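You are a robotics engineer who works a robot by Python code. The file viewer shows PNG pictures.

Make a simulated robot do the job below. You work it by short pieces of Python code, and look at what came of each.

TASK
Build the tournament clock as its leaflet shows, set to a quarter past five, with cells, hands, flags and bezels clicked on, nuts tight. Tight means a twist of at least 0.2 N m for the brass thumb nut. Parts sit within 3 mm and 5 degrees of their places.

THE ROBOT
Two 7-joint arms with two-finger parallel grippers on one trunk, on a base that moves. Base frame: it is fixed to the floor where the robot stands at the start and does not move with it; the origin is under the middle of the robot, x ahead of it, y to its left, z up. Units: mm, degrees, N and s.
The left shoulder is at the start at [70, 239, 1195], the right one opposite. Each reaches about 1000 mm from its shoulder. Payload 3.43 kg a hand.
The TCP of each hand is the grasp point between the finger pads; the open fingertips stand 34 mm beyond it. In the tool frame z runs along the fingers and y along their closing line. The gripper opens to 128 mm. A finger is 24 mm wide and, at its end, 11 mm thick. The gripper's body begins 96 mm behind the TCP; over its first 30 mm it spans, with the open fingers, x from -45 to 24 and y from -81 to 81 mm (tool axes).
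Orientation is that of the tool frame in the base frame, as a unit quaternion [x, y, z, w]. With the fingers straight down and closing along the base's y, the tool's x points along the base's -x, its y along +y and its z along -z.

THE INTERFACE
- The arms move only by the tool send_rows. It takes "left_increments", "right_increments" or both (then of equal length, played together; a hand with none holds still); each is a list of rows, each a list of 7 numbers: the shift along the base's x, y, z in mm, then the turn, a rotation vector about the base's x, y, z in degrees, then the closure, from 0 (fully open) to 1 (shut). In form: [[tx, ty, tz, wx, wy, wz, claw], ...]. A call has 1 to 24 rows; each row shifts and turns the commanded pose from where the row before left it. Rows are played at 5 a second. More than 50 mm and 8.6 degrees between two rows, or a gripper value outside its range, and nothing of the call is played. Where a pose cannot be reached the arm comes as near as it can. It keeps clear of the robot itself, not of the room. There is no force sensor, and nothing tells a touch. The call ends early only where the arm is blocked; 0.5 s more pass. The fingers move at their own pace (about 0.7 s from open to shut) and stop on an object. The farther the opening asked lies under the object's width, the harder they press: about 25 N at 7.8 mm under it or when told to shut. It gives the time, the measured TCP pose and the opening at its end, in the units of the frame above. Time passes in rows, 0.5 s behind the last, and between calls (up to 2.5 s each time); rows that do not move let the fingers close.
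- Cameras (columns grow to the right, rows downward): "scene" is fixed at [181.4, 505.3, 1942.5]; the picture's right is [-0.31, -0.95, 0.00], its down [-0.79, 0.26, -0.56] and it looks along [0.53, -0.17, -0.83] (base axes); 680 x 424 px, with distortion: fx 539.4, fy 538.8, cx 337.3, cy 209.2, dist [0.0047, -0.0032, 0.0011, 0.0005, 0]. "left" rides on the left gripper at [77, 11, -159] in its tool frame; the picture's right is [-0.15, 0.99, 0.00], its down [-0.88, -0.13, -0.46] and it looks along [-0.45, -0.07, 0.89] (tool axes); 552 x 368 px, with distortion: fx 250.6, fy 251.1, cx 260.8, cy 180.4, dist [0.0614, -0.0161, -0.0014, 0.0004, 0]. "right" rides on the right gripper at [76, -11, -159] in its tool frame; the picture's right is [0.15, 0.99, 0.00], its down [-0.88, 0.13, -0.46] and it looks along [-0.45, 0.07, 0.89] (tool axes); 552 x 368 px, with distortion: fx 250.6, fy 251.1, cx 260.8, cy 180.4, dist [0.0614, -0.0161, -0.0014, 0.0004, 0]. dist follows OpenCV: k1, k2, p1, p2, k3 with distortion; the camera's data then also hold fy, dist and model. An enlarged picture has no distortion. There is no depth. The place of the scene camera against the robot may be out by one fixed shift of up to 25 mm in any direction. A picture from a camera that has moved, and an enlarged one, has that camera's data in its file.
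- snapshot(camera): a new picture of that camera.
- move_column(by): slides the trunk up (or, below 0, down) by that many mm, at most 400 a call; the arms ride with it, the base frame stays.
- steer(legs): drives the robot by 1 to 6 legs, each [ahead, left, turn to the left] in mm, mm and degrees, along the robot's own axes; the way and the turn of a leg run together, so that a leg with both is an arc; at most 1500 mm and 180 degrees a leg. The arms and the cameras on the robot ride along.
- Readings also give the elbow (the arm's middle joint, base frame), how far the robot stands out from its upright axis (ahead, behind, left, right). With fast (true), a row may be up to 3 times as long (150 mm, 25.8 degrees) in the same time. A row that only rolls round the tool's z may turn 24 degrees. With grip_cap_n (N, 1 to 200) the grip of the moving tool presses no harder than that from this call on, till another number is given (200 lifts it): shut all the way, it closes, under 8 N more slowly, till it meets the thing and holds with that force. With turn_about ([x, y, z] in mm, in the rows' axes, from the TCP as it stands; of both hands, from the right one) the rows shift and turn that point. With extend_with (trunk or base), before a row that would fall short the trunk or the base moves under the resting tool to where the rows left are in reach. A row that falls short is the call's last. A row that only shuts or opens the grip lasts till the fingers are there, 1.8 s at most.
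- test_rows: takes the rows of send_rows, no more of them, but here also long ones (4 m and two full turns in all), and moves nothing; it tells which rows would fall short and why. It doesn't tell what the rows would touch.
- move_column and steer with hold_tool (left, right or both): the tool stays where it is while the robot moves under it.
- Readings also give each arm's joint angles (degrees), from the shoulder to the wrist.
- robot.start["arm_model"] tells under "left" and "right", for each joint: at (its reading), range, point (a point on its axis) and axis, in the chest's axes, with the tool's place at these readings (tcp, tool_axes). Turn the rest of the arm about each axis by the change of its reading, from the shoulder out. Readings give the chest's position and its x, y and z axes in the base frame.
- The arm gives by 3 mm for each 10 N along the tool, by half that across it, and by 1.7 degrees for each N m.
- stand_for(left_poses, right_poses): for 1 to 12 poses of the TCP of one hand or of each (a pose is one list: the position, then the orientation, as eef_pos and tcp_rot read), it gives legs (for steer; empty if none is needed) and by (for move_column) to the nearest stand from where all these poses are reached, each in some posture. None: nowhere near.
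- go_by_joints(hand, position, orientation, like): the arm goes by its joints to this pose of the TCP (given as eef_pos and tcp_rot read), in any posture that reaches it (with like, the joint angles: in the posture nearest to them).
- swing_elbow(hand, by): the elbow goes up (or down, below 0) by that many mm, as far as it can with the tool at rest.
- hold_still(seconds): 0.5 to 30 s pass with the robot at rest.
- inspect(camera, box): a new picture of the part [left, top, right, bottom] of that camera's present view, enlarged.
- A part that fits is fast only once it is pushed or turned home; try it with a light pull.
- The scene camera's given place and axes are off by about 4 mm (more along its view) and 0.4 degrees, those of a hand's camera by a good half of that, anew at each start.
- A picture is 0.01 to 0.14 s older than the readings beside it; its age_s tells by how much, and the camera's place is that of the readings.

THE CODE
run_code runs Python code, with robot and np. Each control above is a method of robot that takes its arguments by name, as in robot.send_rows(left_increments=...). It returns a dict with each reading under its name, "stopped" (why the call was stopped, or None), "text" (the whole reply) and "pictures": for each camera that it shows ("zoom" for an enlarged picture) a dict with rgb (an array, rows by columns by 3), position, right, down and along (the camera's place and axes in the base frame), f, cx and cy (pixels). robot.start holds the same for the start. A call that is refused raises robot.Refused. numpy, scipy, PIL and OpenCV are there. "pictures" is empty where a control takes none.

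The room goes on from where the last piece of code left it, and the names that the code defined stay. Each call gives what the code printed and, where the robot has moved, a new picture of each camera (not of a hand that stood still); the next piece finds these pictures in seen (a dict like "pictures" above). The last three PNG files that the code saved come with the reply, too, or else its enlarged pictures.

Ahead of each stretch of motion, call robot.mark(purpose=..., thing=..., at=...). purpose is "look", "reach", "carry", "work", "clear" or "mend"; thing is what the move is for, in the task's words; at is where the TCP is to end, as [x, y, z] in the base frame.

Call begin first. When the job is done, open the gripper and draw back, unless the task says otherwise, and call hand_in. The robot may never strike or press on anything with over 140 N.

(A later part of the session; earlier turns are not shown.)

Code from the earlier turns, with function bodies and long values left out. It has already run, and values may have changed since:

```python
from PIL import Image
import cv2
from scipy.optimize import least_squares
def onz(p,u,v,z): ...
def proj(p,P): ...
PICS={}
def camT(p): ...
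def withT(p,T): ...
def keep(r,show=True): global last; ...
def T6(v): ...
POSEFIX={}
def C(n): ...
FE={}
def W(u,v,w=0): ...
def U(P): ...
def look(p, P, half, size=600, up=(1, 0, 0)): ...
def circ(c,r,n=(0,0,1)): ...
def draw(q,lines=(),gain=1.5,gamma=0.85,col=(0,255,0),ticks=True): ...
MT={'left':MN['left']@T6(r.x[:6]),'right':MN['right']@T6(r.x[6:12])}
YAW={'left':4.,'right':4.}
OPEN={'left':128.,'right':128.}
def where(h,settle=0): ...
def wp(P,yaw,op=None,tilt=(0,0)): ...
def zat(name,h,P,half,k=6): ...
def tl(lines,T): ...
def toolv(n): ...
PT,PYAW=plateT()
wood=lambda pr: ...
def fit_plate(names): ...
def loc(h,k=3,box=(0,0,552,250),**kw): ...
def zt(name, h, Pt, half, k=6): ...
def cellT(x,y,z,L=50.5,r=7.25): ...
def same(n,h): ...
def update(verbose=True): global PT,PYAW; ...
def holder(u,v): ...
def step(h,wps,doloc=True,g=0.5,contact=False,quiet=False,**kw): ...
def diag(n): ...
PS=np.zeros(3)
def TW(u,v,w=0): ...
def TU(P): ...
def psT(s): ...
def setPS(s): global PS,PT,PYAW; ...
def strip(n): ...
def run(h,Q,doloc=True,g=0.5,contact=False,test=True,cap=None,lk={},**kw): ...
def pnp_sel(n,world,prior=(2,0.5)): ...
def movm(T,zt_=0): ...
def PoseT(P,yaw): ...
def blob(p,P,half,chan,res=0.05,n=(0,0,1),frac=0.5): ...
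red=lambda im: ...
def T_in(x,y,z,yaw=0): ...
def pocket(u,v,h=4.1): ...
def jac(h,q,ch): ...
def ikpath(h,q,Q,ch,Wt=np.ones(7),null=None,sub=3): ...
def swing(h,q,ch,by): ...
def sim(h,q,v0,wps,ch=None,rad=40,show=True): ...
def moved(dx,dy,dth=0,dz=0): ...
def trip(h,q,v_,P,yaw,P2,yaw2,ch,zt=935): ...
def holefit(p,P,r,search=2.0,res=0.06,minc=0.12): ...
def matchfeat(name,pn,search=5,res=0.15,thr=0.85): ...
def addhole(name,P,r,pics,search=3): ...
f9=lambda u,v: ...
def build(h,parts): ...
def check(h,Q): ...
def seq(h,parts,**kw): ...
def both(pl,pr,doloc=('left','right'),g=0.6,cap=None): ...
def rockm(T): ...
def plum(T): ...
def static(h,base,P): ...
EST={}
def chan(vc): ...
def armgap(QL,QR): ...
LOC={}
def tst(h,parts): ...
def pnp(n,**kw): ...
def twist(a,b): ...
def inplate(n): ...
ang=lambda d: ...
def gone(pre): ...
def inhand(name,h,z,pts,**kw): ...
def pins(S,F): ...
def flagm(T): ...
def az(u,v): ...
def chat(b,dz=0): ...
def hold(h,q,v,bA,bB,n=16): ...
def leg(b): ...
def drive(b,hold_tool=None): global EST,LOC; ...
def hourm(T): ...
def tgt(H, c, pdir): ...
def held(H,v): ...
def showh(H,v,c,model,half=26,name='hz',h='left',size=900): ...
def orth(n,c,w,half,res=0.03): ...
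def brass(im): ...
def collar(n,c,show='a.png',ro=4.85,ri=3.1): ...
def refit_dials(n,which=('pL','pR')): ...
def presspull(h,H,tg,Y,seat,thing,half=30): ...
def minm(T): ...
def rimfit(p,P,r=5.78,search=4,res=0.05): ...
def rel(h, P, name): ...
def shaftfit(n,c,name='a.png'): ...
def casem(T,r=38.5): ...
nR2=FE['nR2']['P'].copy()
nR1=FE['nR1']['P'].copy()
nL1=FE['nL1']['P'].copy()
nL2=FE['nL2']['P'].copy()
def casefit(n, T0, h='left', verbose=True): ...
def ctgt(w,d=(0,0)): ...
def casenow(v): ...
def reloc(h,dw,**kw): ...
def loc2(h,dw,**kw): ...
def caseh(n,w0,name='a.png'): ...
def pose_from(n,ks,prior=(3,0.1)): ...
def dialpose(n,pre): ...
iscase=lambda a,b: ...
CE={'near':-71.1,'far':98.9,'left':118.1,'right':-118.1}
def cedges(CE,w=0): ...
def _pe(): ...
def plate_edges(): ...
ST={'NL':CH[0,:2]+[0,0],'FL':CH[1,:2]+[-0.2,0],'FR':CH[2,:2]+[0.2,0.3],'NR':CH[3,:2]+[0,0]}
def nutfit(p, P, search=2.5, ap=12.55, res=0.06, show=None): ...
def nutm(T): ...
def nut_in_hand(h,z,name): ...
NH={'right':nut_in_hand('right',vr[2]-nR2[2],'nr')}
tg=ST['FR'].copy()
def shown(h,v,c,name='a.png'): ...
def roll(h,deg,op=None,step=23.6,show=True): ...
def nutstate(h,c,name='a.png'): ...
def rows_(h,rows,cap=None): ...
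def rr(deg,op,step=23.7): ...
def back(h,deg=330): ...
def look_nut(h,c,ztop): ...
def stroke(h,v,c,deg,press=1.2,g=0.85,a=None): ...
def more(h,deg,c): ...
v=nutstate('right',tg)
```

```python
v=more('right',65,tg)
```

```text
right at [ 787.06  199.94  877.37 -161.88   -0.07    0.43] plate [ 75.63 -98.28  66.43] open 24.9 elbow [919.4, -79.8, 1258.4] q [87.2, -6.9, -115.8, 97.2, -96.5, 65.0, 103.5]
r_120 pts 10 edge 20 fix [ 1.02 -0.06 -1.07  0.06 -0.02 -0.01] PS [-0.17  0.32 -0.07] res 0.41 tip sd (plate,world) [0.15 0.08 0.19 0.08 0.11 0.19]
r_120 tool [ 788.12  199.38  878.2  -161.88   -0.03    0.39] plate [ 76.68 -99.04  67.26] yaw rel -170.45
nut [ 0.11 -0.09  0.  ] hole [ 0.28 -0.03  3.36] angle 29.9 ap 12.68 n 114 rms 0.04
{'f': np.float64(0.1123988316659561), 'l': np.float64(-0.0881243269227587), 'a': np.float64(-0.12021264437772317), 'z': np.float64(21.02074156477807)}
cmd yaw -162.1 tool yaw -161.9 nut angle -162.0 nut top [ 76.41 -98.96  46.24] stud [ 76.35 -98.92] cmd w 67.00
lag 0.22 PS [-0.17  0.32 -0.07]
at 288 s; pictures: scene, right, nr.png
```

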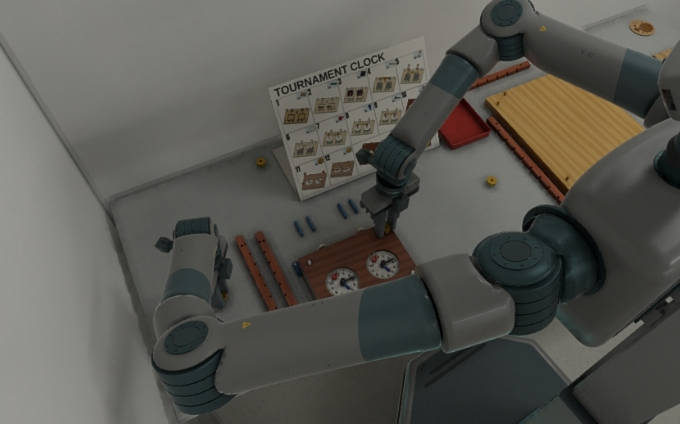

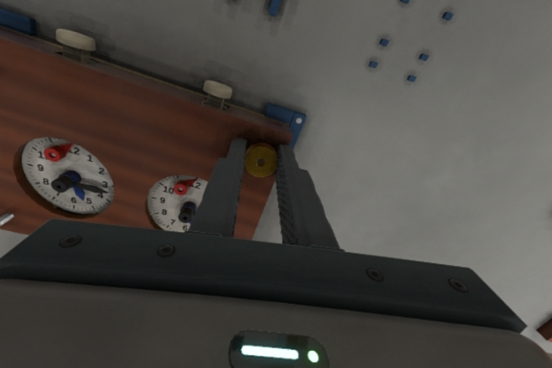

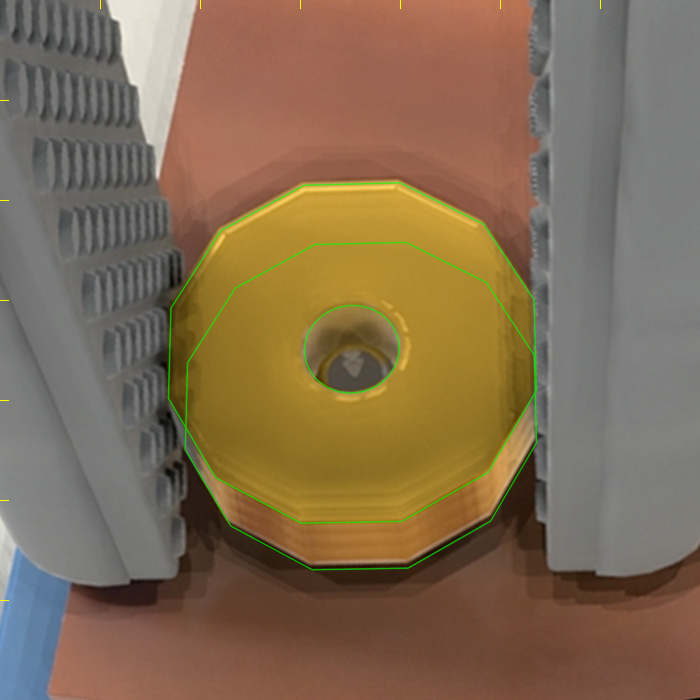

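```python
v=more('right',66,tg)
```

```text
right at [ 788.48  200.31  878.19 -227.84    0.36    0.27] plate [ 77.17 -98.17  67.25] open 24.9 elbow [916.2, -87.8, 1241.0] q [84.8, -5.7, -113.0, 97.4, -98.9, 68.3, 169.1]
r_121 pts 2 edge 3 fix [ 0.61 -0.07  0.09  0.01  0.04 -0.09] PS [-0.09  0.32 -0.04] res 0.39 tip sd (plate,world) [0.21 0.35 0.29 0.09 0.09 0.29]
r_121 tool [ 788.06  199.72  878.07 -227.74    0.36    0.26] plate [ 76.53 -98.74  67.13] yaw rel -236.35
nut [ 0.46 -0.09  0.  ] hole [ 0.3  -0.01  3.38] angle 0.5 ap 12.70 n 114 rms 0.05
{'f': np.float64(0.4590924115229615), 'l': np.float64(-0.09346629495494323), 'a': np.float64(0.521412311694851), 'z': np.float64(21.02074156477807)}
cmd yaw -228.1 tool yaw -227.7 nut angle -227.2 nut top [ 76.28 -98.16  46.11] stud [ 76.35 -98.92] cmd w 67.00
lag 0.35 PS [-0.09  0.32 -0.04]
at 289 s; pictures: scene, right, nr.png
```

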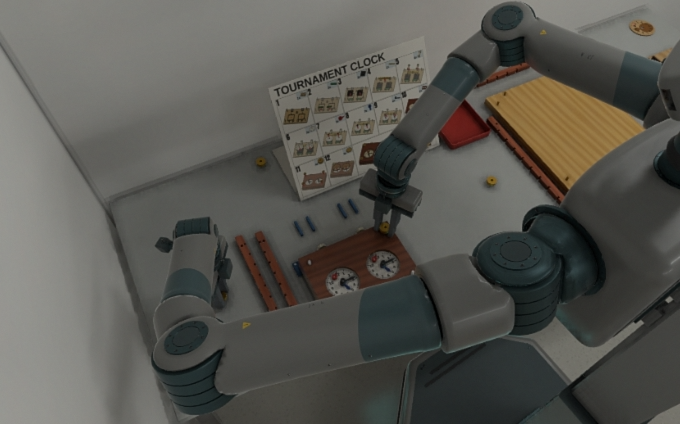

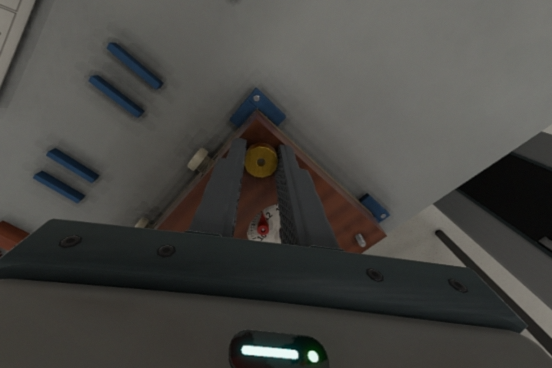

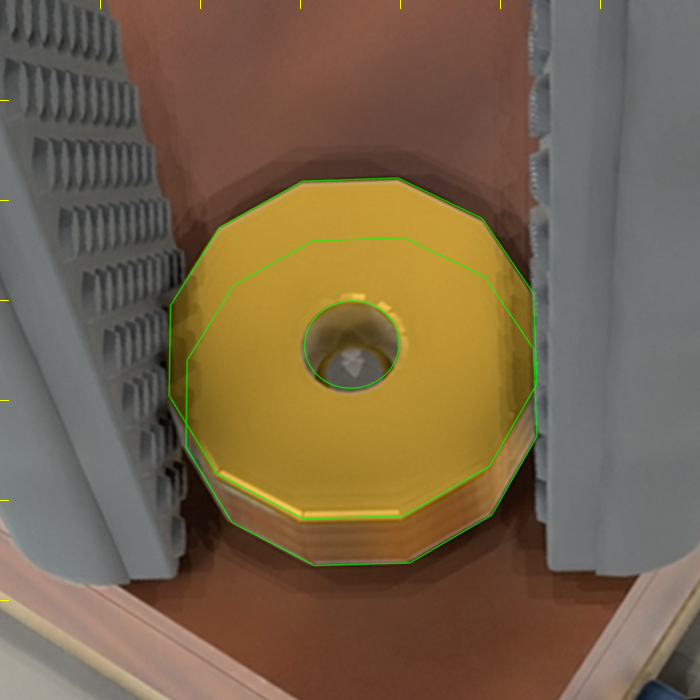

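```python
zat('q1','scene',nR1,22);zat('q2','scene',W(*tg,40),22);zat('q3','scene',nL2,22)
def nl(P,zt_,zb): return nutm(PoseT([*P[:2],zt_],7))+circ([*P[:2],zb],6)
up=np.array([0,0,1.])
ims=[draw(look(C('q1'),nR1-[0,0,7],22,500,up),circ([*nR1[:2],800.6],6)+circ(nR1,3.25)),draw(look(C('q3'),nL2-[0,0,7],22,500,up),circ([*nL2[:2],800.6],6)+circ(nL2,3.25)),draw(look(C('q2'),W(*tg,39),22,500,up),circ(W(*tg,29.7),6)+circ(W(*tg,46.1),3.25))]
best=[]
for n,p in PICS.items():
    if p['cam']=='scene' or n not in POSEFIX: continue
    p=C(n)
    for k,P in(('nR1',nR1),('nL2',nL2),('nR2',nR2),('nL1',nL1)):
        if n in FE[k]['obs']:
            d=p['position']-P;best.append((np.degrees(np.arccos(d[2]/np.linalg.norm(d))),n,k,np.linalg.norm(d)))
best.sort(reverse=True);print(best[:8])
ims2=[draw(look(C(n),FE[k]['P']-[0,0,7],22,500,up),circ([*FE[k]['P'][:2],800.6],6)+circ(FE[k]['P'],3.25)) for _,n,k,_ in best[:3]]
Image.fromarray(np.vstack([np.hstack(ims),np.hstack(ims2)])).save('a.png')
```

```text
[(np.float64(54.78616966740202), 'l_64', 'nR2', np.float64(376.94258152605187)), (np.float64(53.58980761807286), 'l_39', 'nL1', np.float64(376.2650974753048)), (np.float64(53.22246639471295), 'l_63', 'nR2', np.float64(381.27147944772713)), (np.float64(50.56047894657695), 'r_19', 'nR1', np.float64(411.9799004715675)), (np.float64(47.119949777033916), 'r_26', 'nR1', np.float64(278.13629655663107)), (np.float64(47.084769551819086), 'r_21', 'nR1', np.float64(278.5542687361439)), (np.float64(47.05760461254787), 'r_25', 'nR1', np.float64(278.39059492712244)), (np.float64(44.87358952735946), 'l_18', 'nR1', np.float64(618.2064433178617))]
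at 289 s; pictures: a.png
```

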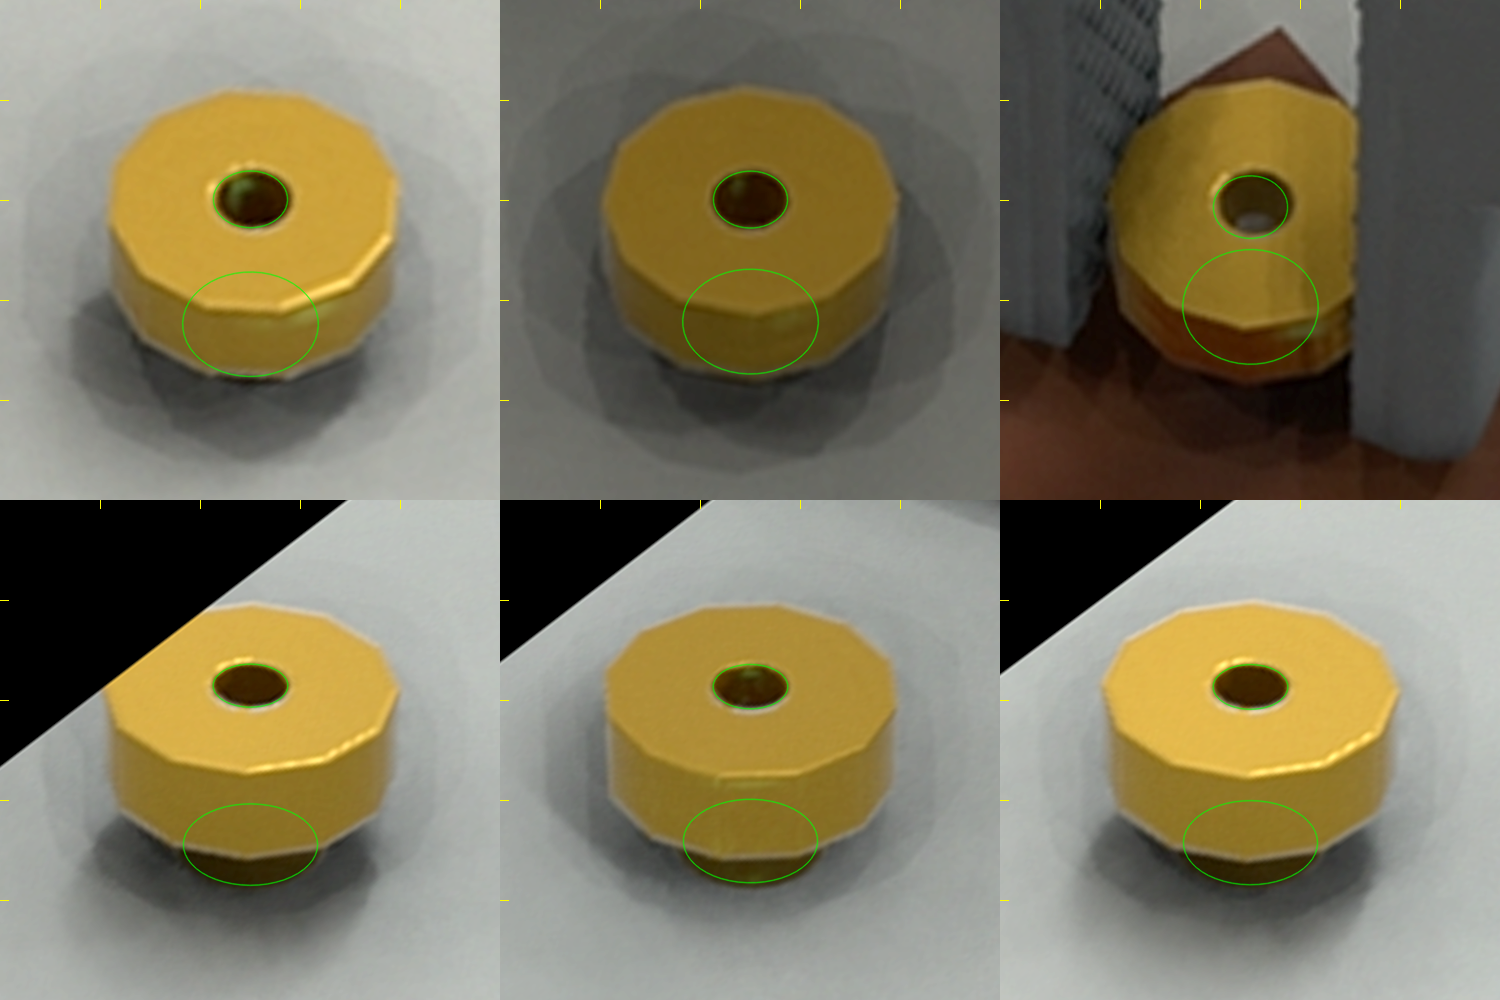

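```python
def relrot(nA,nB,h,mask_near=True):
    # rigid motion of the tool between two pictures, from corners on the table and case planes
    A,B=[cv2.cvtColor(PICS[n]['rgb'],cv2.COLOR_RGB2GRAY) for n in (nA,nB)];pa=C(nA);pb=PICS[nB]
    f=lambda im:cv2.createCLAHE(3,(8,8)).apply(cv2.GaussianBlur(im,(0,0),1.2))
    A,B=f(A),f(B);m=np.zeros(A.shape,np.uint8);m[15:int(A.shape[0]*0.78),15:-15]=255;H_,W_=A.shape;m[int(H_*.45):,int(W_*.32):int(W_*.64)]=0
    c=cv2.goodFeaturesToTrack(A,150,0.06,14,mask=m,blockSize=7);d,st,e=cv2.calcOpticalFlowPyrLK(A,B,c,None,winSize=(25,25),maxLevel=3)
    c2,st2,_=cv2.calcOpticalFlowPyrLK(B,A,d,None,winSize=(25,25),maxLevel=3);ok=(st[:,0]>0)&(np.linalg.norm(c2-c,axis=2)[:,0]<0.3);c=c[ok,0];d=d[ok,0]
    P=[]
    for uv in c:
        X=onz(pa,*uv,W(0,0,25)[2]);u=U(X)
        P.append(X if (-71<u[0]<99 and abs(u[1])<118) else onz(pa,*uv,805))
    P=np.array(P);Ta=camT(pa)@np.linalg.inv(MT[h])
    def res(x): return (proj(withT(pb,Ta@T6(x)@MT[h]),P)-d).ravel()/0.15
    r=least_squares(lambda x:np.r_[res(x),x[3:5]/0.3],np.zeros(6),loss='cauchy');print('tool moved',r.x[:3],'tilt',r.x[3:5],'yaw %.3f'%(-r.x[5]),'n',len(P),'med px %.2f'%(np.median(np.abs(res(r.x)))*0.15));return -r.x[5]
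nA=LOC['right'][0];y0=last['right_tcp_rot'];j0=last['right_joint angles']
rows_('right',[[0,0,0,0,0,0,1-33/128]]);v=look_nut('right',tg,46.3);relrot(nA,LOC['right'][0],'right');print(j0,last['right_joint angles'])
```

```text
right at [ 788.49  200.93  878.35 -228.07    0.32    0.26] plate [ 77.14 -97.6   67.41] open 32.8 elbow [916.2, -87.8, 1241.0] q [84.8, -5.8, -112.9, 97.3, -98.8, 68.4, 169.3]
r_122 pts 3 edge 3 fix [ 0.62 -0.22  0.2   0.01  0.02 -0.01] PS [-0.02  0.77 -0.01] res 0.42 tip sd (plate,world) [0.16 0.18 0.27 0.09 0.09 0.27]
r_122 tool [ 788.15  200.34  878.06 -228.05    0.31    0.27] plate [ 76.6  -98.63  67.12] yaw rel -236.69
nut [-0.28  0.49  0.  ] hole [-0.23  0.49  3.37] angle 0.4 ap 12.87 n 114 rms 0.02
{'f': np.float64(-0.27964990597197303), 'l': np.float64(0.48893140849231814), 'a': np.float64(0.3716808843845403), 'z': np.float64(20.819882681629622)}
nut angle -227.7 top [ 76.26 -99.    46.3 ] stud [ 76.35 -98.92] tool yaw -228.0
tool moved [-0.31 -0.55 -0.24] tilt [-0.03  0.01] yaw -0.283 n 18 med px 0.11
[84.8, -5.7, -113.0, 97.4, -98.9, 68.3, 169.1] [84.8, -5.8, -112.9, 97.3, -98.8, 68.4, 169.3]
at 289 s; pictures: scene, right, nr.png
```

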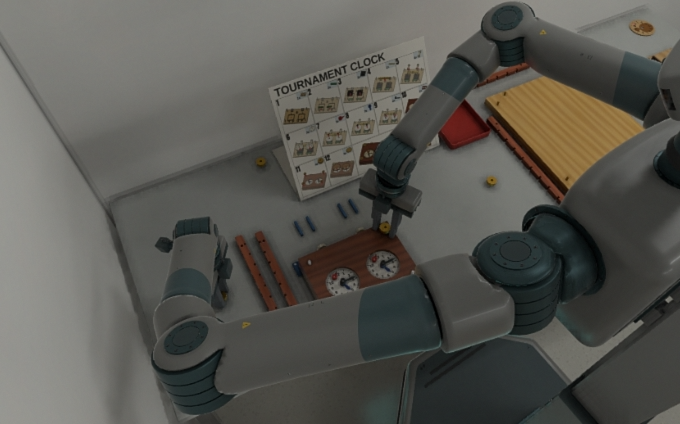

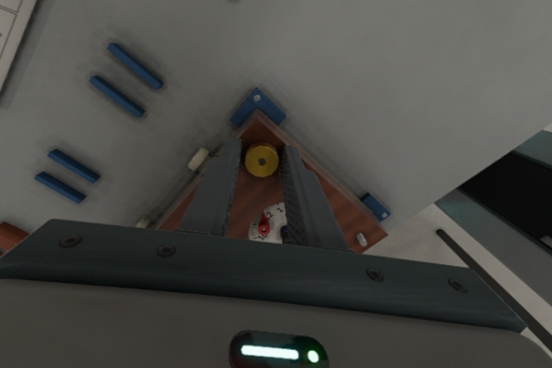

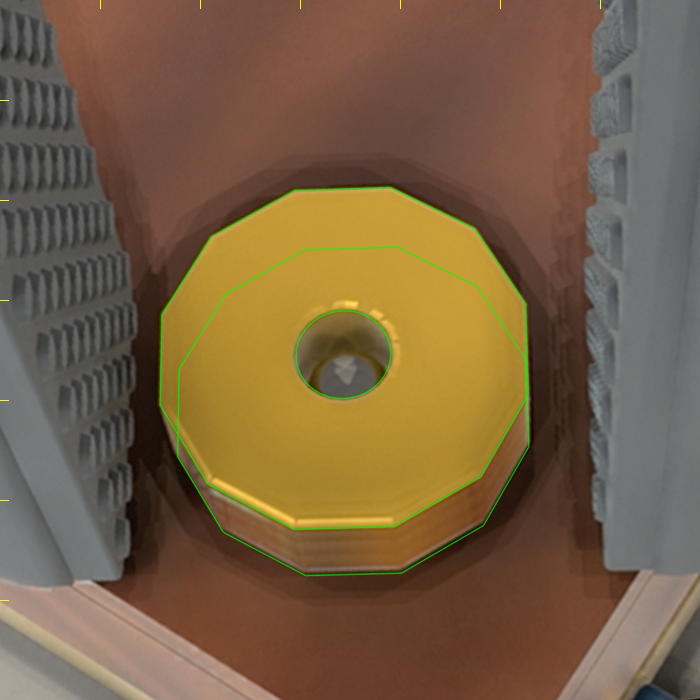

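```python
rows_('right',rr(150.3,33));v=look_nut('right',tg,46.3);a0=v[3]+NH['right']['a']
stroke('right',v,tg,45,press=0.3);v=nutstate('right',tg);print('lag %.2f'%(v[3]-EST['right'][3]),PS,'nut turned',v[3]+NH['right']['a']-a0)
```

```text
right at [786.2  199.94 878.48 -77.88  -0.34   0.11] plate [ 74.61 -98.73  67.53] open 32.8 elbow [914.2, -72.2, 1275.5] q [89.2, -8.1, -118.4, 97.1, -94.8, 62.1, 20.0]
r_123 pts 20 edge 53 fix [ 1.2   0.71  0.7  -0.04  0.04  0.14] PS [-0.04  0.45 -0.1 ] res 0.36 tip sd (plate,world) [0.05 0.07 0.09 0.24 0.25 0.09]
r_123 tool [787.82 199.4  878.23 -77.99  -0.34  -0.  ] plate [ 76.31 -99.06  67.29] yaw rel -86.53
nut [-0.36  0.17  0.  ] hole [-0.37  0.12  3.62] angle 0.0 ap 12.68 n 114 rms 0.03
{'f': np.float64(-0.3556759100655845), 'l': np.float64(0.16945479678584685), 'a': np.float64(0.03855262786006719), 'z': np.float64(20.99279421433124)}
nut angle -77.9 top [ 76.44 -98.82  46.3 ] stud [ 76.35 -98.92] tool yaw -78.0
right at [ 787.34  200.18  879.39 -122.16   -0.24    0.19] plate [ 75.95 -98.22  68.45] open 25.0 elbow [914.4, -77.0, 1265.3] q [88.8, -7.4, -117.1, 97.6, -95.3, 63.3, 64.2]
r_124 pts 20 edge 36 fix [ 1.28  0.64  1.18  0.06 -0.09 -0.07] PS [-0.27  0.25 -0.06] res 0.77 tip sd (plate,world) [0.07 0.06 0.06 0.1  0.11 0.06]
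r_124 tool [ 787.87  198.9   878.57 -122.14   -0.14    0.27] plate [ 76.44 -99.42  67.62] yaw rel -130.73
nut [-0.57 -0.12  0.  ] hole [-0.64 -0.29  3.6 ] angle 18.7 ap 12.58 n 114 rms 0.03
{'f': np.float64(-0.5652061852081806), 'l': np.float64(-0.12242453138817629), 'a': np.float64(-11.315403077946826), 'z': np.float64(20.99279421433124)}
cmd yaw -122.8 tool yaw -122.1 nut angle -133.5 nut top [ 76.61 -98.95  46.63] stud [ 76.35 -98.92] cmd w 66.70
lag 0.65 [-0.27  0.25 -0.06] nut turned -55.507216734340744
at 293 s; pictures: scene, right, nr.png
```

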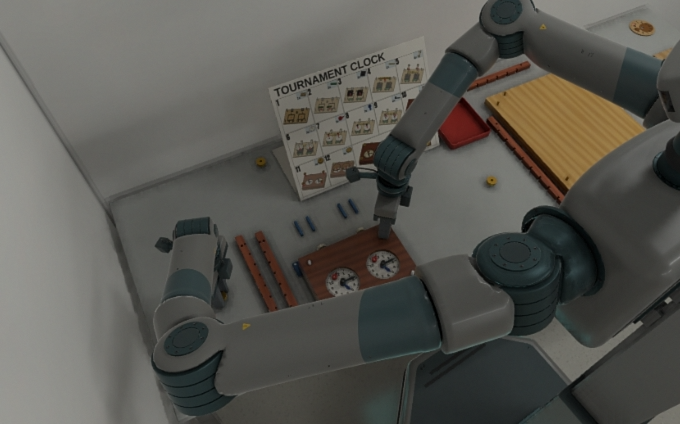

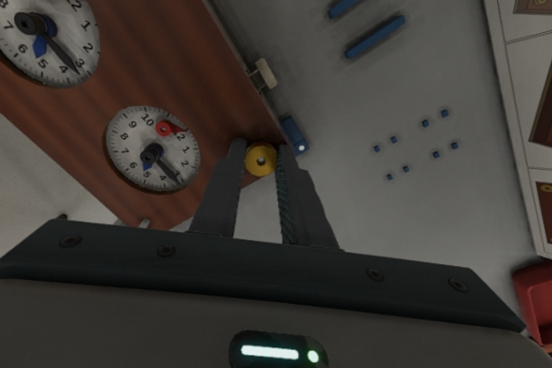

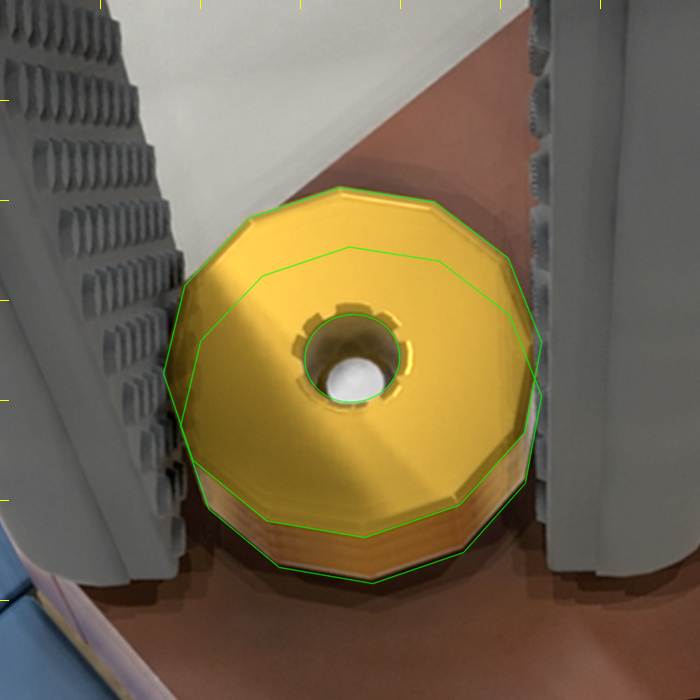

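```python
def release(h,c):
    nA=LOC[h][0];j0=last[h+'_joint angles'][6];a0=LOC[h][1][3]+NH[h]['a']
    rows_(h,[[0,0,0,0,0,0,1-34/128]]);v=look_nut(h,c,46.5);y=relrot(nA,LOC[h][0],h);print('twist about %.2f N m'%(-y/1.7),'j7',j0,last[h+'_joint angles'][6],'nut moved %.1f'%((v[3]+NH[h]['a']-a0+15)%30-15));return v
robot.mark(purpose='clear',thing='brass thumb nut',at=list(W(*tg,100)))
v=release('right',tg)
```

```text
right at [ 787.83  198.72  877.81 -122.73   -0.26    0.34] plate [ 76.37 -99.6   66.87] open 34.0 elbow [914.4, -77.0, 1265.3] q [88.8, -7.4, -117.1, 97.5, -95.2, 63.4, 64.6]
r_125 pts 18 edge 32 fix [ 0.89  0.29 -0.93  0.09  0.    0.03] PS [-0.32  0.14 -0.04] res 0.37 tip sd (plate,world) [0.08 0.07 0.07 0.08 0.1  0.07]
r_125 tool [ 788.84  198.73  878.65 -122.75   -0.18    0.29] plate [ 77.39 -99.66  67.71] yaw rel -131.36
nut [-0.16 -1.    0.  ] hole [-0.14 -1.13  3.59] angle 19.1 ap 12.65 n 114 rms 0.03
{'f': np.float64(-0.1645311753332374), 'l': np.float64(-1.0003124230936782), 'a': np.float64(-10.877800399981524), 'z': np.float64(21.20576081510147)}
nut angle -133.6 top [ 76.63 -98.92  46.5 ] stud [ 76.35 -98.92] tool yaw -122.7
tool moved [ 0.46  0.83 -0.14] tilt [-0.03 -0.06] yaw -0.618 n 95 med px 0.09
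twist about 0.36 N m j7 64.2 64.6 nut moved -0.2
at 294 s; pictures: scene, right, nr.png
```

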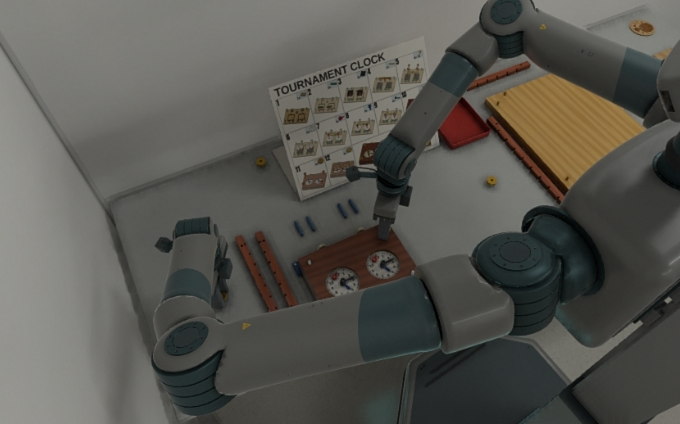

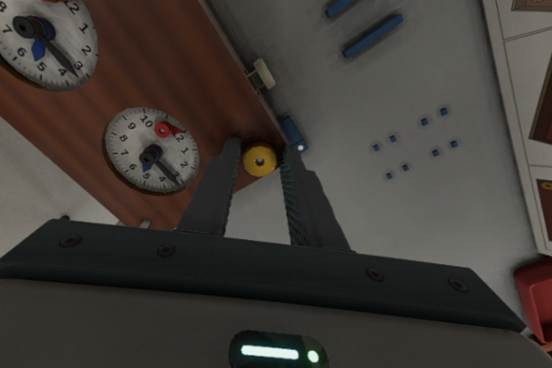

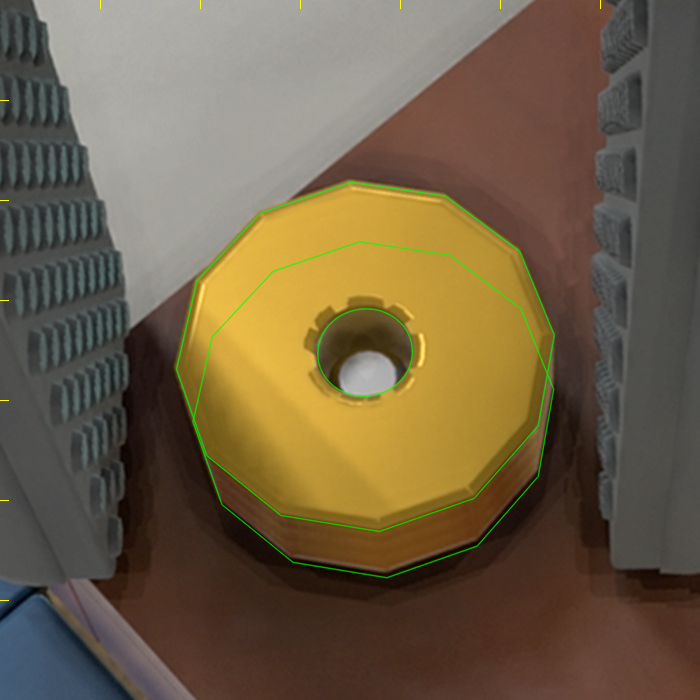

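```python
for n in ('r_52','r_53'): _,aR1,_=nutfit(C(n),nR1)
yg=aR1 if aR1<15 else aR1-30;print(yg)
c=EST['right'];EST['right'][:3]=c[:3]+0.7*(v[:3]-c[:3])
robot.mark(purpose='reach',thing='brass thumb nut',at=[*nR1[:2],840.5])
Y0=EST['right'][3]
parts=[([wp(W(*tg,92),Y0,36),wp(W(tg[0],tg[1]-30,108),Y0+12,38),wp([nR1[0]-8,nR1[1]+45,905],yg-10,39),wp([*nR1[:2],880],yg,39),wp([*nR1[:2],860],yg,39)],dict(rad=22))]
v=seq('right',parts,g=0.55)
NH['right']=nut_in_hand('right',v[2]-nR1[2],'nr')
```

```text
nut [ 862.42 -128.71  817.75] hole [ 862.25 -128.58    3.37] angle 13.0 ap 12.53 n 114 rms 0.02
nut [ 862.35 -128.73  817.75] hole [ 862.22 -128.59    3.36] angle 12.9 ap 12.54 n 114 rms 0.02
12.874873058268456
right predicted q [ 101.   28. -145.  128. -116.   46.  -72.] elbow [ 951. -344. 1343.] wall min 812 tightest j3 2
right at [ 861.81 -127.61  859.43   13.02   -0.01   -0.18] plate [ 100.67 -433.24   48.48] open 38.0 elbow [940.1, -411.6, 1266.1] q [88.7, 38.2, -126.3, 127.4, -115.6, 62.2, -81.6]
r_126 pts 1 edge 0 fix [-0.98  0.52  0.05 -0.01 -0.02 -0.  ] PS [-0.32  0.14 -0.04] res 0.39 tip sd (plate,world) [1.22 0.41 0.85 0.31 0.14 0.85]
r_126 tool [ 862.69 -128.39  859.64   13.01   -0.03   -0.2 ] plate [ 101.42 -434.14   48.7 ] yaw rel 4.40
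21 rows; miss(plate axes) [ 0.47  0.13 -0.36  0.14 -0.03 -0.2 ]
nut [-0.59  0.03  0.  ] hole [-0.56  0.01  3.36] angle 29.5 ap 12.58 n 114 rms 0.02
{'f': np.float64(-0.5935005196459152), 'l': np.float64(0.025094730048407902), 'a': np.float64(-0.4594777260911229), 'z': np.float64(41.886177101509816)}
at 298 s; pictures: scene, right, nr.png
```

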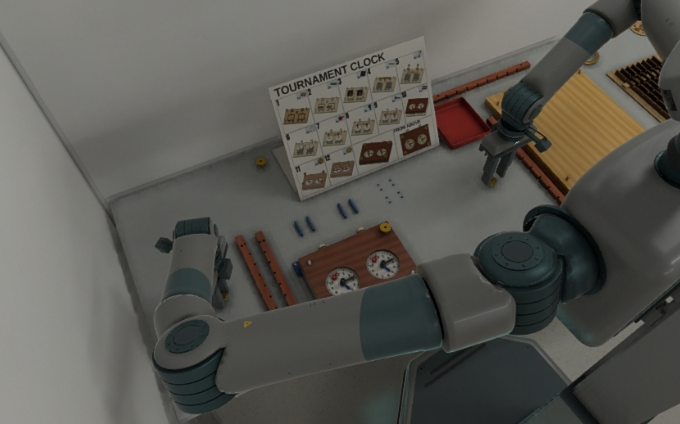

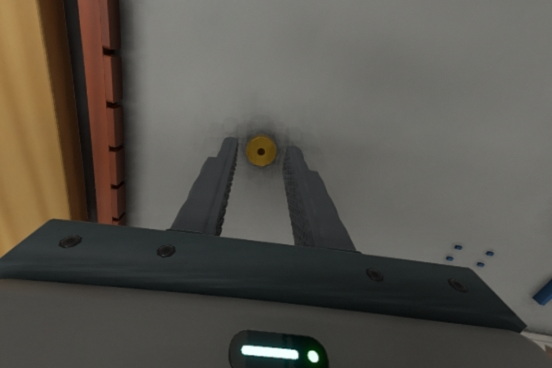

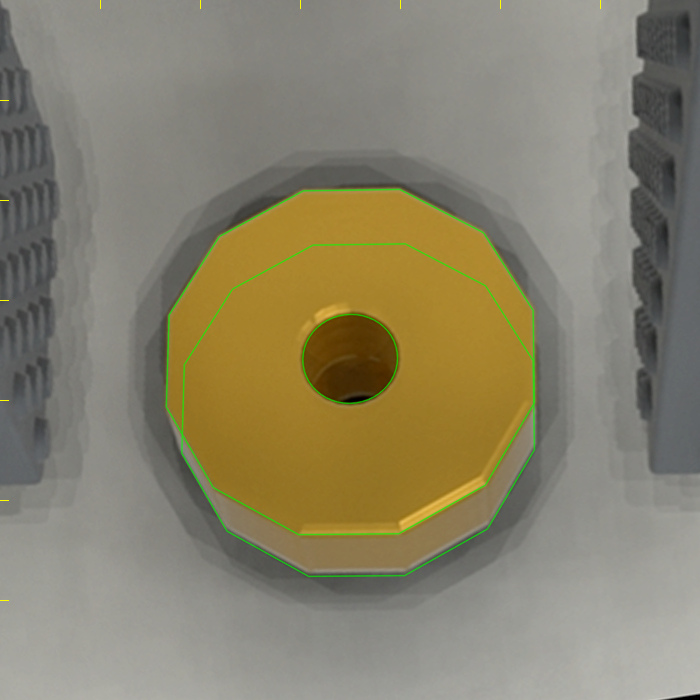

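```python
v=seq('right',[([wp([*nR1[:2],840.7],yg,38)],dict(n=3))],g=0.6)
H=nut_in_hand('right',v[2]-nR1[2],'nr')
if abs(H['f'])<0.7 and abs(H['l'])<1.5:
    gone('nR1');seq('right',[('grip',0)],doloc=False,cap=25);NH['right']=nut_in_hand('right',H['z'],'nr')
for h,c,y in(('right','NR',115),('left','FL',295)):
    v0=EST[h];q,_=sim(h,np.array(last[h+'_joint angles']),v0,[wp([*v0[:2],880],v0[3]),wp(W(*ST[c],105),y),wp(W(*ST[c],72),y)])
```

```text
right at [ 860.67 -127.97  840.91   12.96   -0.19   -0.16] plate [  99.49 -433.42   29.97] open 38.0 elbow [937.4, -405.7, 1248.1] q [86.5, 37.7, -126.6, 125.7, -117.6, 61.5, -81.3]
r_127 pts 1 edge 0 fix [-0.57  1.4   0.06 -0.02 -0.01 -0.  ] PS [-0.32  0.14 -0.04] res 0.52 tip sd (plate,world) [1.23 0.41 0.84 0.33 0.15 0.84]
r_127 tool [ 862.13 -128.04  841.52   12.96   -0.19   -0.18] plate [ 100.92 -433.72   30.58] yaw rel 4.35
3 rows; miss(plate axes) [-0.03  0.55  0.82  0.08 -0.19 -0.18]
nut [-0.17 -0.46  0.  ] hole [-0.02 -0.42  3.37] angle 29.6 ap 12.71 n 114 rms 0.02
{'f': np.float64(-0.1704167476731356), 'l': np.float64(-0.45652815187469975), 'a': np.float64(-0.36096718101227054), 'z': np.float64(23.77201652419967)}
right at [ 860.97 -127.91  840.34   12.97   -0.24   -0.12] plate [  99.79 -433.41   29.4 ] open 23.4 elbow [937.4, -405.7, 1248.1] q [86.5, 37.6, -126.6, 125.6, -117.5, 61.5, -81.4]
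1 rows; miss(plate axes) [-1.14  0.53 -0.86  0.04 -0.13 -0.01]
nut [-0.04 -0.    0.  ] hole [0.15 0.03 3.38] angle 24.1 ap 12.76 n 114 rms 0.03
{'f': np.float64(-0.03671774656803052), 'l': np.float64(-0.00342164075086217), 'a': np.float64(-5.86236713471812), 'z': np.float64(23.77201652419967)}
 q [  91.  -17. -119.  110. -100.   62. -150.] elbow [ 879.  -19. 1283.] wall min 751 end 751 tightest j2 6 err 4 rows 16
 q [  72.   63.  -97.  121. -109.   75.  161.] elbow [ 509.  602. 1222.] wall min 56 end 82 tightest j7 11 err 5 rows 10
at 300 s; pictures: scene, right, nr.png
```

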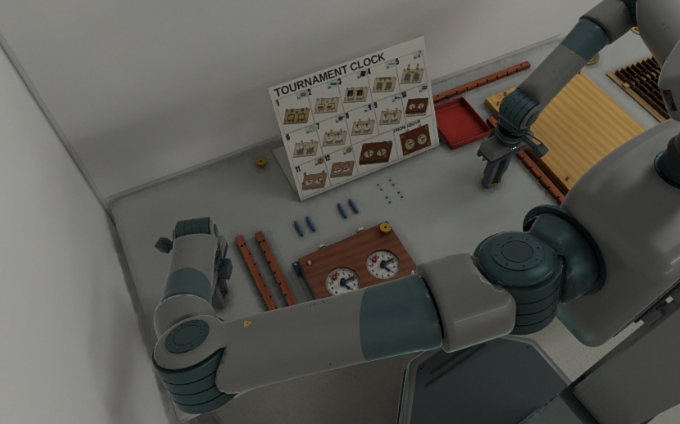

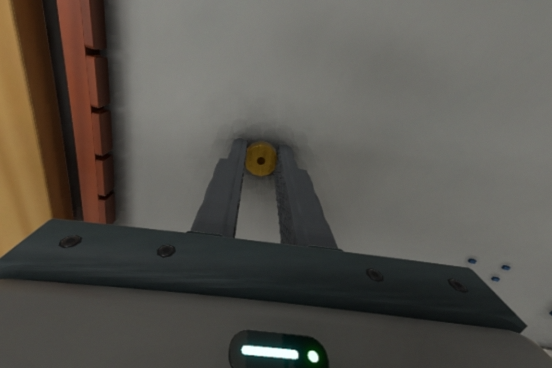

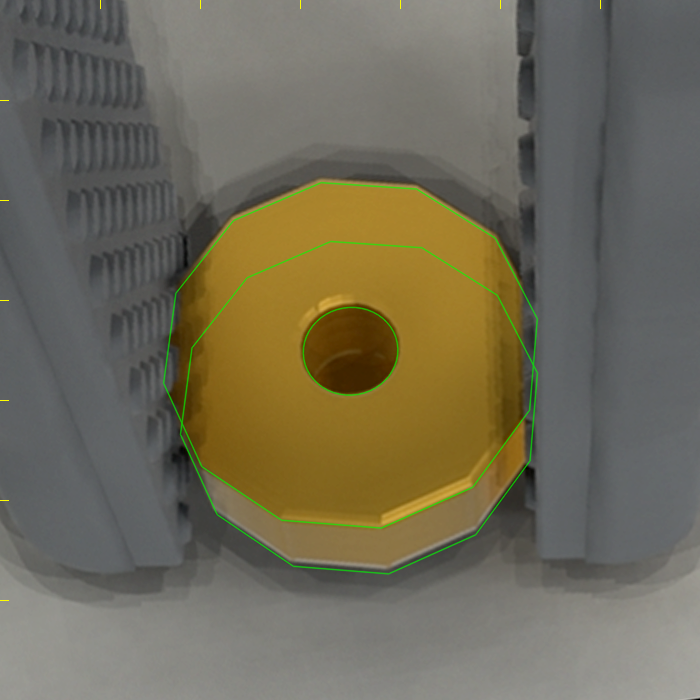

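```python
NH['right'].update(z=23.2,f=0.0)
TG={'right':ST['NR'].copy(),'left':ST['FL'].copy()};YS={'right':128.,'left':299.}
robot.mark(purpose='carry',thing='brass thumb nut',at=list(W(*TG['right'],74)))
pr=[([wp([*nR1[:2],875],yg),wp([nR1[0]-35,nR1[1]+55,916],yg+22),wp(W(TG['right'][0]+5,TG['right'][1]-10,106),YS['right']),wp(W(*TG['right'],86),YS['right'])],dict(rad=22))]
nr=len(build('right',pr))-1
pl=[([wp([*nL1[:2],875],246.2),wp([nL1[0],nL1[1]-55,916],256),wp(W(TG['left'][0],TG['left'][1]+10,106),YS['left']),wp(W(*TG['left'],86),YS['left'])],dict(rad=22,n=nr))]
print(armgap(build('left',pl),build('right',pr)))
both(pl,pr,g=0.55)
for h in('left','right'): diag(LOC[h][0]);shown(h,LOC[h][1],TG[h],h+'.png')
```

```text
[359. 359. 359. 359. 359. 359. 351. 330. 310. 291. 272. 250. 207. 165. 125.  93.  73.  69.]
left predicted q [  73.   64.  -97.  122. -108.   76.  165.] elbow [ 507.  604. 1228.] wall min 54 tightest j7 7
left at [756.97 393.04 898.93 298.97   0.09  -0.07] plate [74.97 97.24 87.99] open 24.9 elbow [508.6, 604.7, 1224.4] q [71.9, 63.7, -95.4, 122.5, -109.2, 76.5, 165.1]
l_128 pts 11 edge 48 fix [ 1.56 -2.4   0.28 -0.06  0.07 -0.02] PS [-0.18 -0.26  0.04] res 0.50 tip sd (plate,world) [0.07 0.1  0.08 0.1  0.06 0.08]
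l_128 tool [758.   395.39 897.67 299.02   0.06  -0.15] plate [76.33 99.71 86.73] yaw rel 290.33
left 18 rows; miss [ 0.39  0.19  0.73  0.02  0.06 -0.15]
right at [660.95 180.69 897.43 127.84   0.02   0.01] plate [-52.04 -97.87  86.49] open 23.4 elbow [879.3, -14.4, 1299.0] q [92.7, -16.8, -118.9, 111.6, -99.4, 61.8, -162.3]
r_129 pts 10 edge 46 fix [ 0.43 -0.44 -0.49  0.02 -0.02 -0.06] PS [ 0.21  1.02 -0.03] res 0.57 tip sd (plate,world) [0.06 0.08 0.16 0.14 0.09 0.16]
r_129 tool [661.18 179.96 897.64 127.88   0.04  -0.04] plate [-52.19 -99.97  86.69] yaw rel 119.26
right 18 rows; miss [ 0.5   0.12  0.69 -0.12  0.04 -0.04]
jFL [-0.02  0.01]; jNL [-0.08 -0.03]; rA1 [0.03 0.02]; rB1 [-0.   -0.03]; rA0 [0.05 0.03]; pL4 [-0.45 -1.27]; pL6 [-0.5  -1.29]; pL7 [-0.53 -1.31]; pL8 [-0.49 -1.32]; pL9 [-0.48 -1.32]; pL10 [-0.43 -1.29]; 
near 41 0.29 0.41 0.54; far 20 -0.39 -0.45 -0.41; left 2 -1.23 -1.23 -1.23; 
nut top [75.73 98.75 63.89] bottom [75.78 98.76 46.59] stud [75.95 99.22]
jNR [-0.02 -0.01]; pL5 [ 0.01 -0.03]; pR1 [-0.   -0.01]; pR2 [0.02 0.03]; pR5 [0.03 0.02]; pR6 [0.05 0.01]; pR7 [-0.01 -0.02]; pR8 [-0.02 -0.  ]; pR9 [0.   0.01]; pR10 [0.05 0.01]; 
near 7 0.08 0.07 0.08; far 50 -0.03 -0.02 0.02; right 6 0.27 0.25 0.23; 
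nut top [-52.17 -99.96  63.49] bottom [-52.16 -99.95  46.19] stud [-52.15 -99.22]
at 304 s; pictures: scene, right, left, left.png, right.png
```

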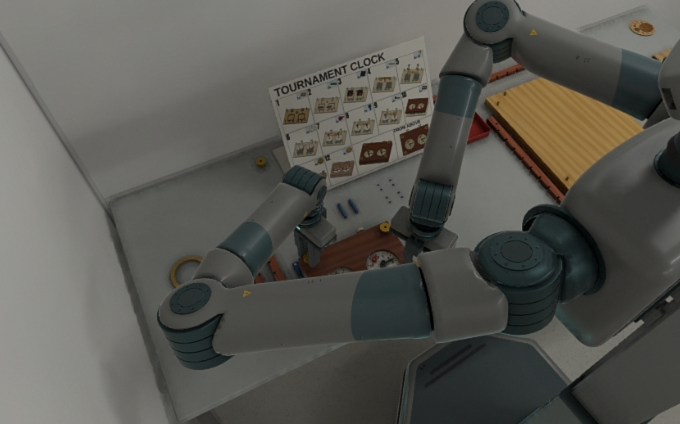

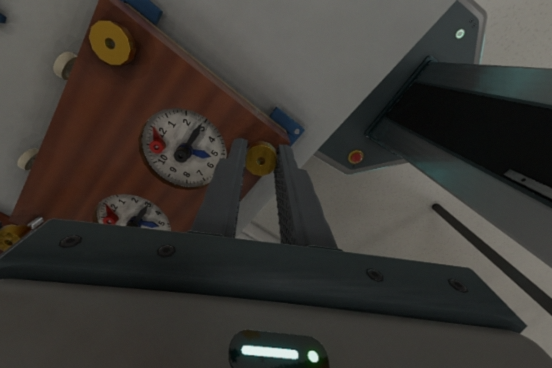

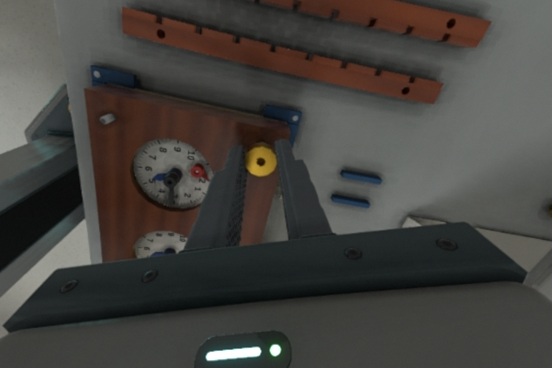

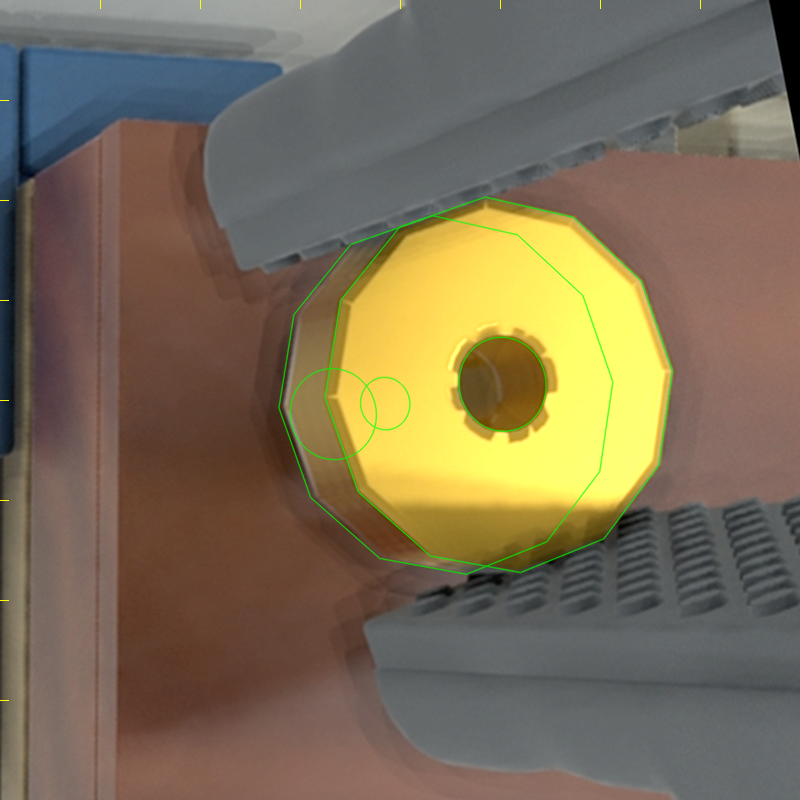

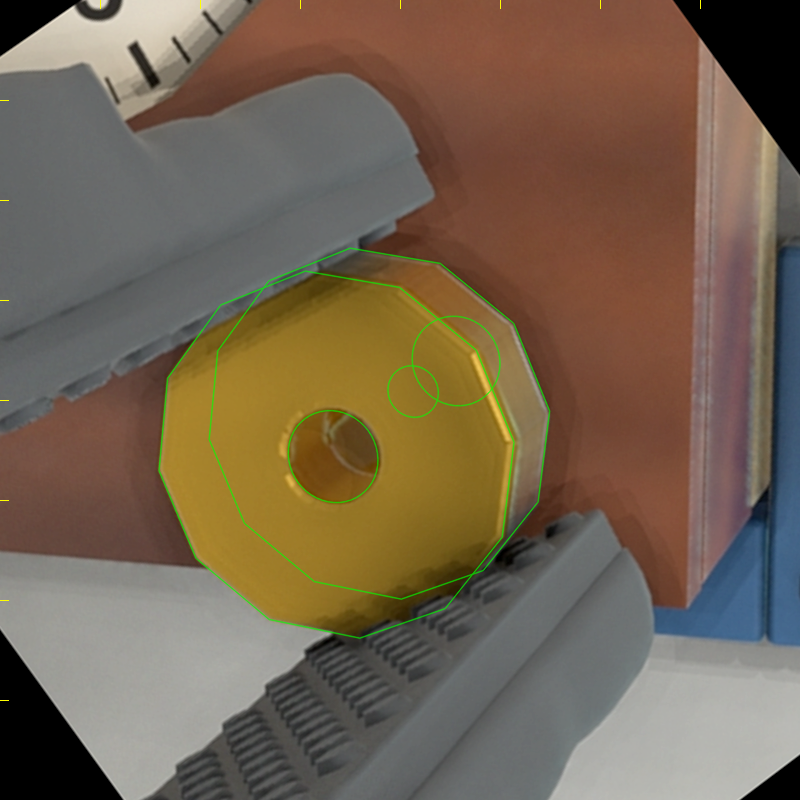

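```python
PSH={'left':np.array([-0.18,-0.26,0.04]),'right':PS.copy()}
def corner(h,c):
    zat('k'+h,h,W(*c,29.7),22);same('k'+h,h);return draw(look(C('k'+h),W(*c,29.7),22,600,PT[:3,0]),casem2()+sum([circ(W(*s,41.7),2) for s in ST.values()],[]))
def casem2(): return [np.array([W(CE[a],CE[b],29.7) for a,b in(('near','left'),('far','left'),('far','right'),('near','right'),('near','left'))])]
setPS(PSH['left']);ims=[corner('left',(88,108)),corner('left',(-58,104))]
setPS(PSH['right']);ims+=[corner('right',(-60,-108))]
Image.fromarray(np.hstack(ims)).save('a.png')
```

```text
at 304 s; pictures: a.png
```

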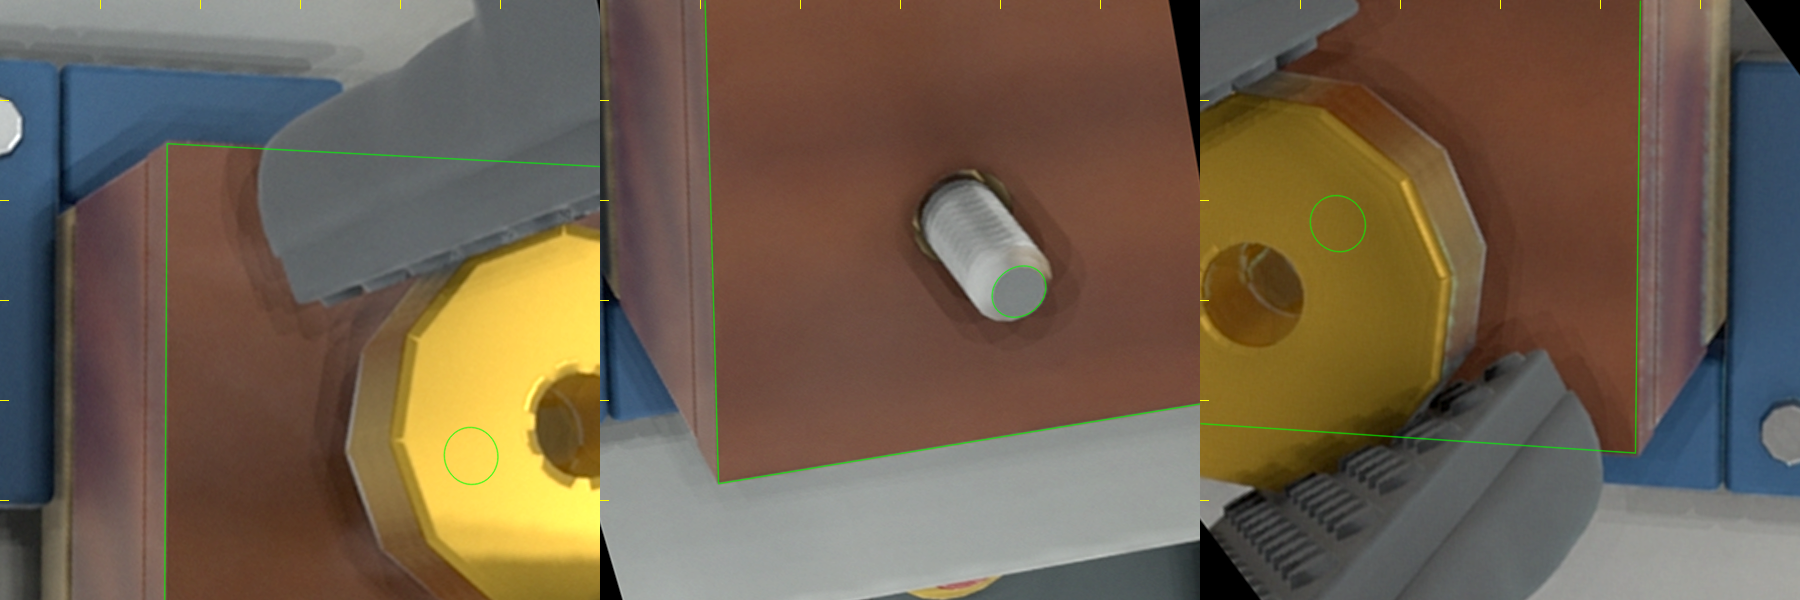

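```python
HS=('left','right')
def rows2(R,cap=None):
    n=max(len(r) for r in R.values());R={h:[[float(x) for x in r] for r in list(R[h])+[[0]*6+[R[h][-1][6]]]*(n-len(R[h]))] for h in R}
    t=robot.test_rows(**{h+'_increments':R[h] for h in R})['text']
    if 'every row is in reach' not in t: print('NOT MOVED:',t);return False
    r=keep(robot.send_rows(**{h+'_increments':R[h] for h in R},**({} if cap is None else {'grip_cap_n':cap})),False)
    if r['stopped']: print(r['text'])
    for h in R:
        A=np.array(R[h]);EST[h][:3]+=A[:,:3].sum(0);EST[h][3]+=A[:,5].sum();YAW[h]+=A[:,5].sum();OPEN[h]=(1-A[-1,6])*128;LOC[h]=None;v=where(h,0.6)
        print(h,'q',last[h+'_joint angles'],'elbow',last[h+'_elbow'],'open',last[h+'_gripper_width'])
    return True
import io,contextlib
def quiet(f,*a,**k):
    with contextlib.redirect_stdout(io.StringIO()): return f(*a,**k)
BIAS={'left':[2.0,1.0,-0.5],'right':[0.3,0,0.3]}
def state(h,ztop=None):
    setPS(PSH[h]);v=quiet(loc2,h,BIAS[h]);PSH[h]=PS.copy();n=LOC[h][0];k=sum(n in F['obs'] for F in FE.values())
    z=NH[h]['z'] if ztop is None else U(v[:3])[2]-ztop
    NH[h]=H=quiet(nut_in_hand,h,z,'n'+h[0]);T=held(H,v)
    print(h,n,'pts',k,'tcp',U(v[:3]),'yaw %.2f lag %.2f'%(v[3],v[3]-EST[h][3]),'| in hand f %.2f l %.2f a %.1f z %.2f'%(H['f'],H['l'],H['a'],z),'| nut',U(T[:3,3])-[*TG[h],0],'angle %.1f'%(v[3]+H['a']),'PS',PS);return v
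def dW(du,dv,dw=0): return list(PT[:3,:3]@[du,dv,dw])
R={'left':[dW(-0.3,-0.6,-2.5)+[0,0,0,1]]+[[0,0,-2.9,0,0,0,1]]*2,'right':[dW(0,0.45,-2.3)+[0,0,0,1]]+[[0,0,-2.8,0,0,0,1]]*2}
rows2(R);VV={h:state(h) for h in HS}
```

```text
left q [72.2, 63.4, -96.5, 122.3, -109.6, 75.7, 165.4] elbow [507.6, 604.2, 1220.7] open 24.9
right q [89.8, -15.7, -117.6, 111.1, -101.1, 64.7, -162.9] elbow [885.2, -25.2, 1274.4] open 23.4
left l_130 pts 11 tcp [76.33 98.85 78.57] yaw 299.02 lag 0.01 | in hand f -0.35 l 0.00 a 0.5 z 22.84 | nut [ 0.34 -0.02 55.73] angle 299.5 PS [-0.17 -0.28  0.05]
right r_131 pts 9 tcp [-52.22 -99.32  77.69] yaw 127.87 lag -0.07 | in hand f -0.08 l -0.16 a -6.5 z 23.20 | nut [ 0.1  -0.05 54.49] angle 121.3 PS [ 0.23  0.97 -0.02]
at 305 s; pictures: scene, right, left, nl.png, nr.png
```

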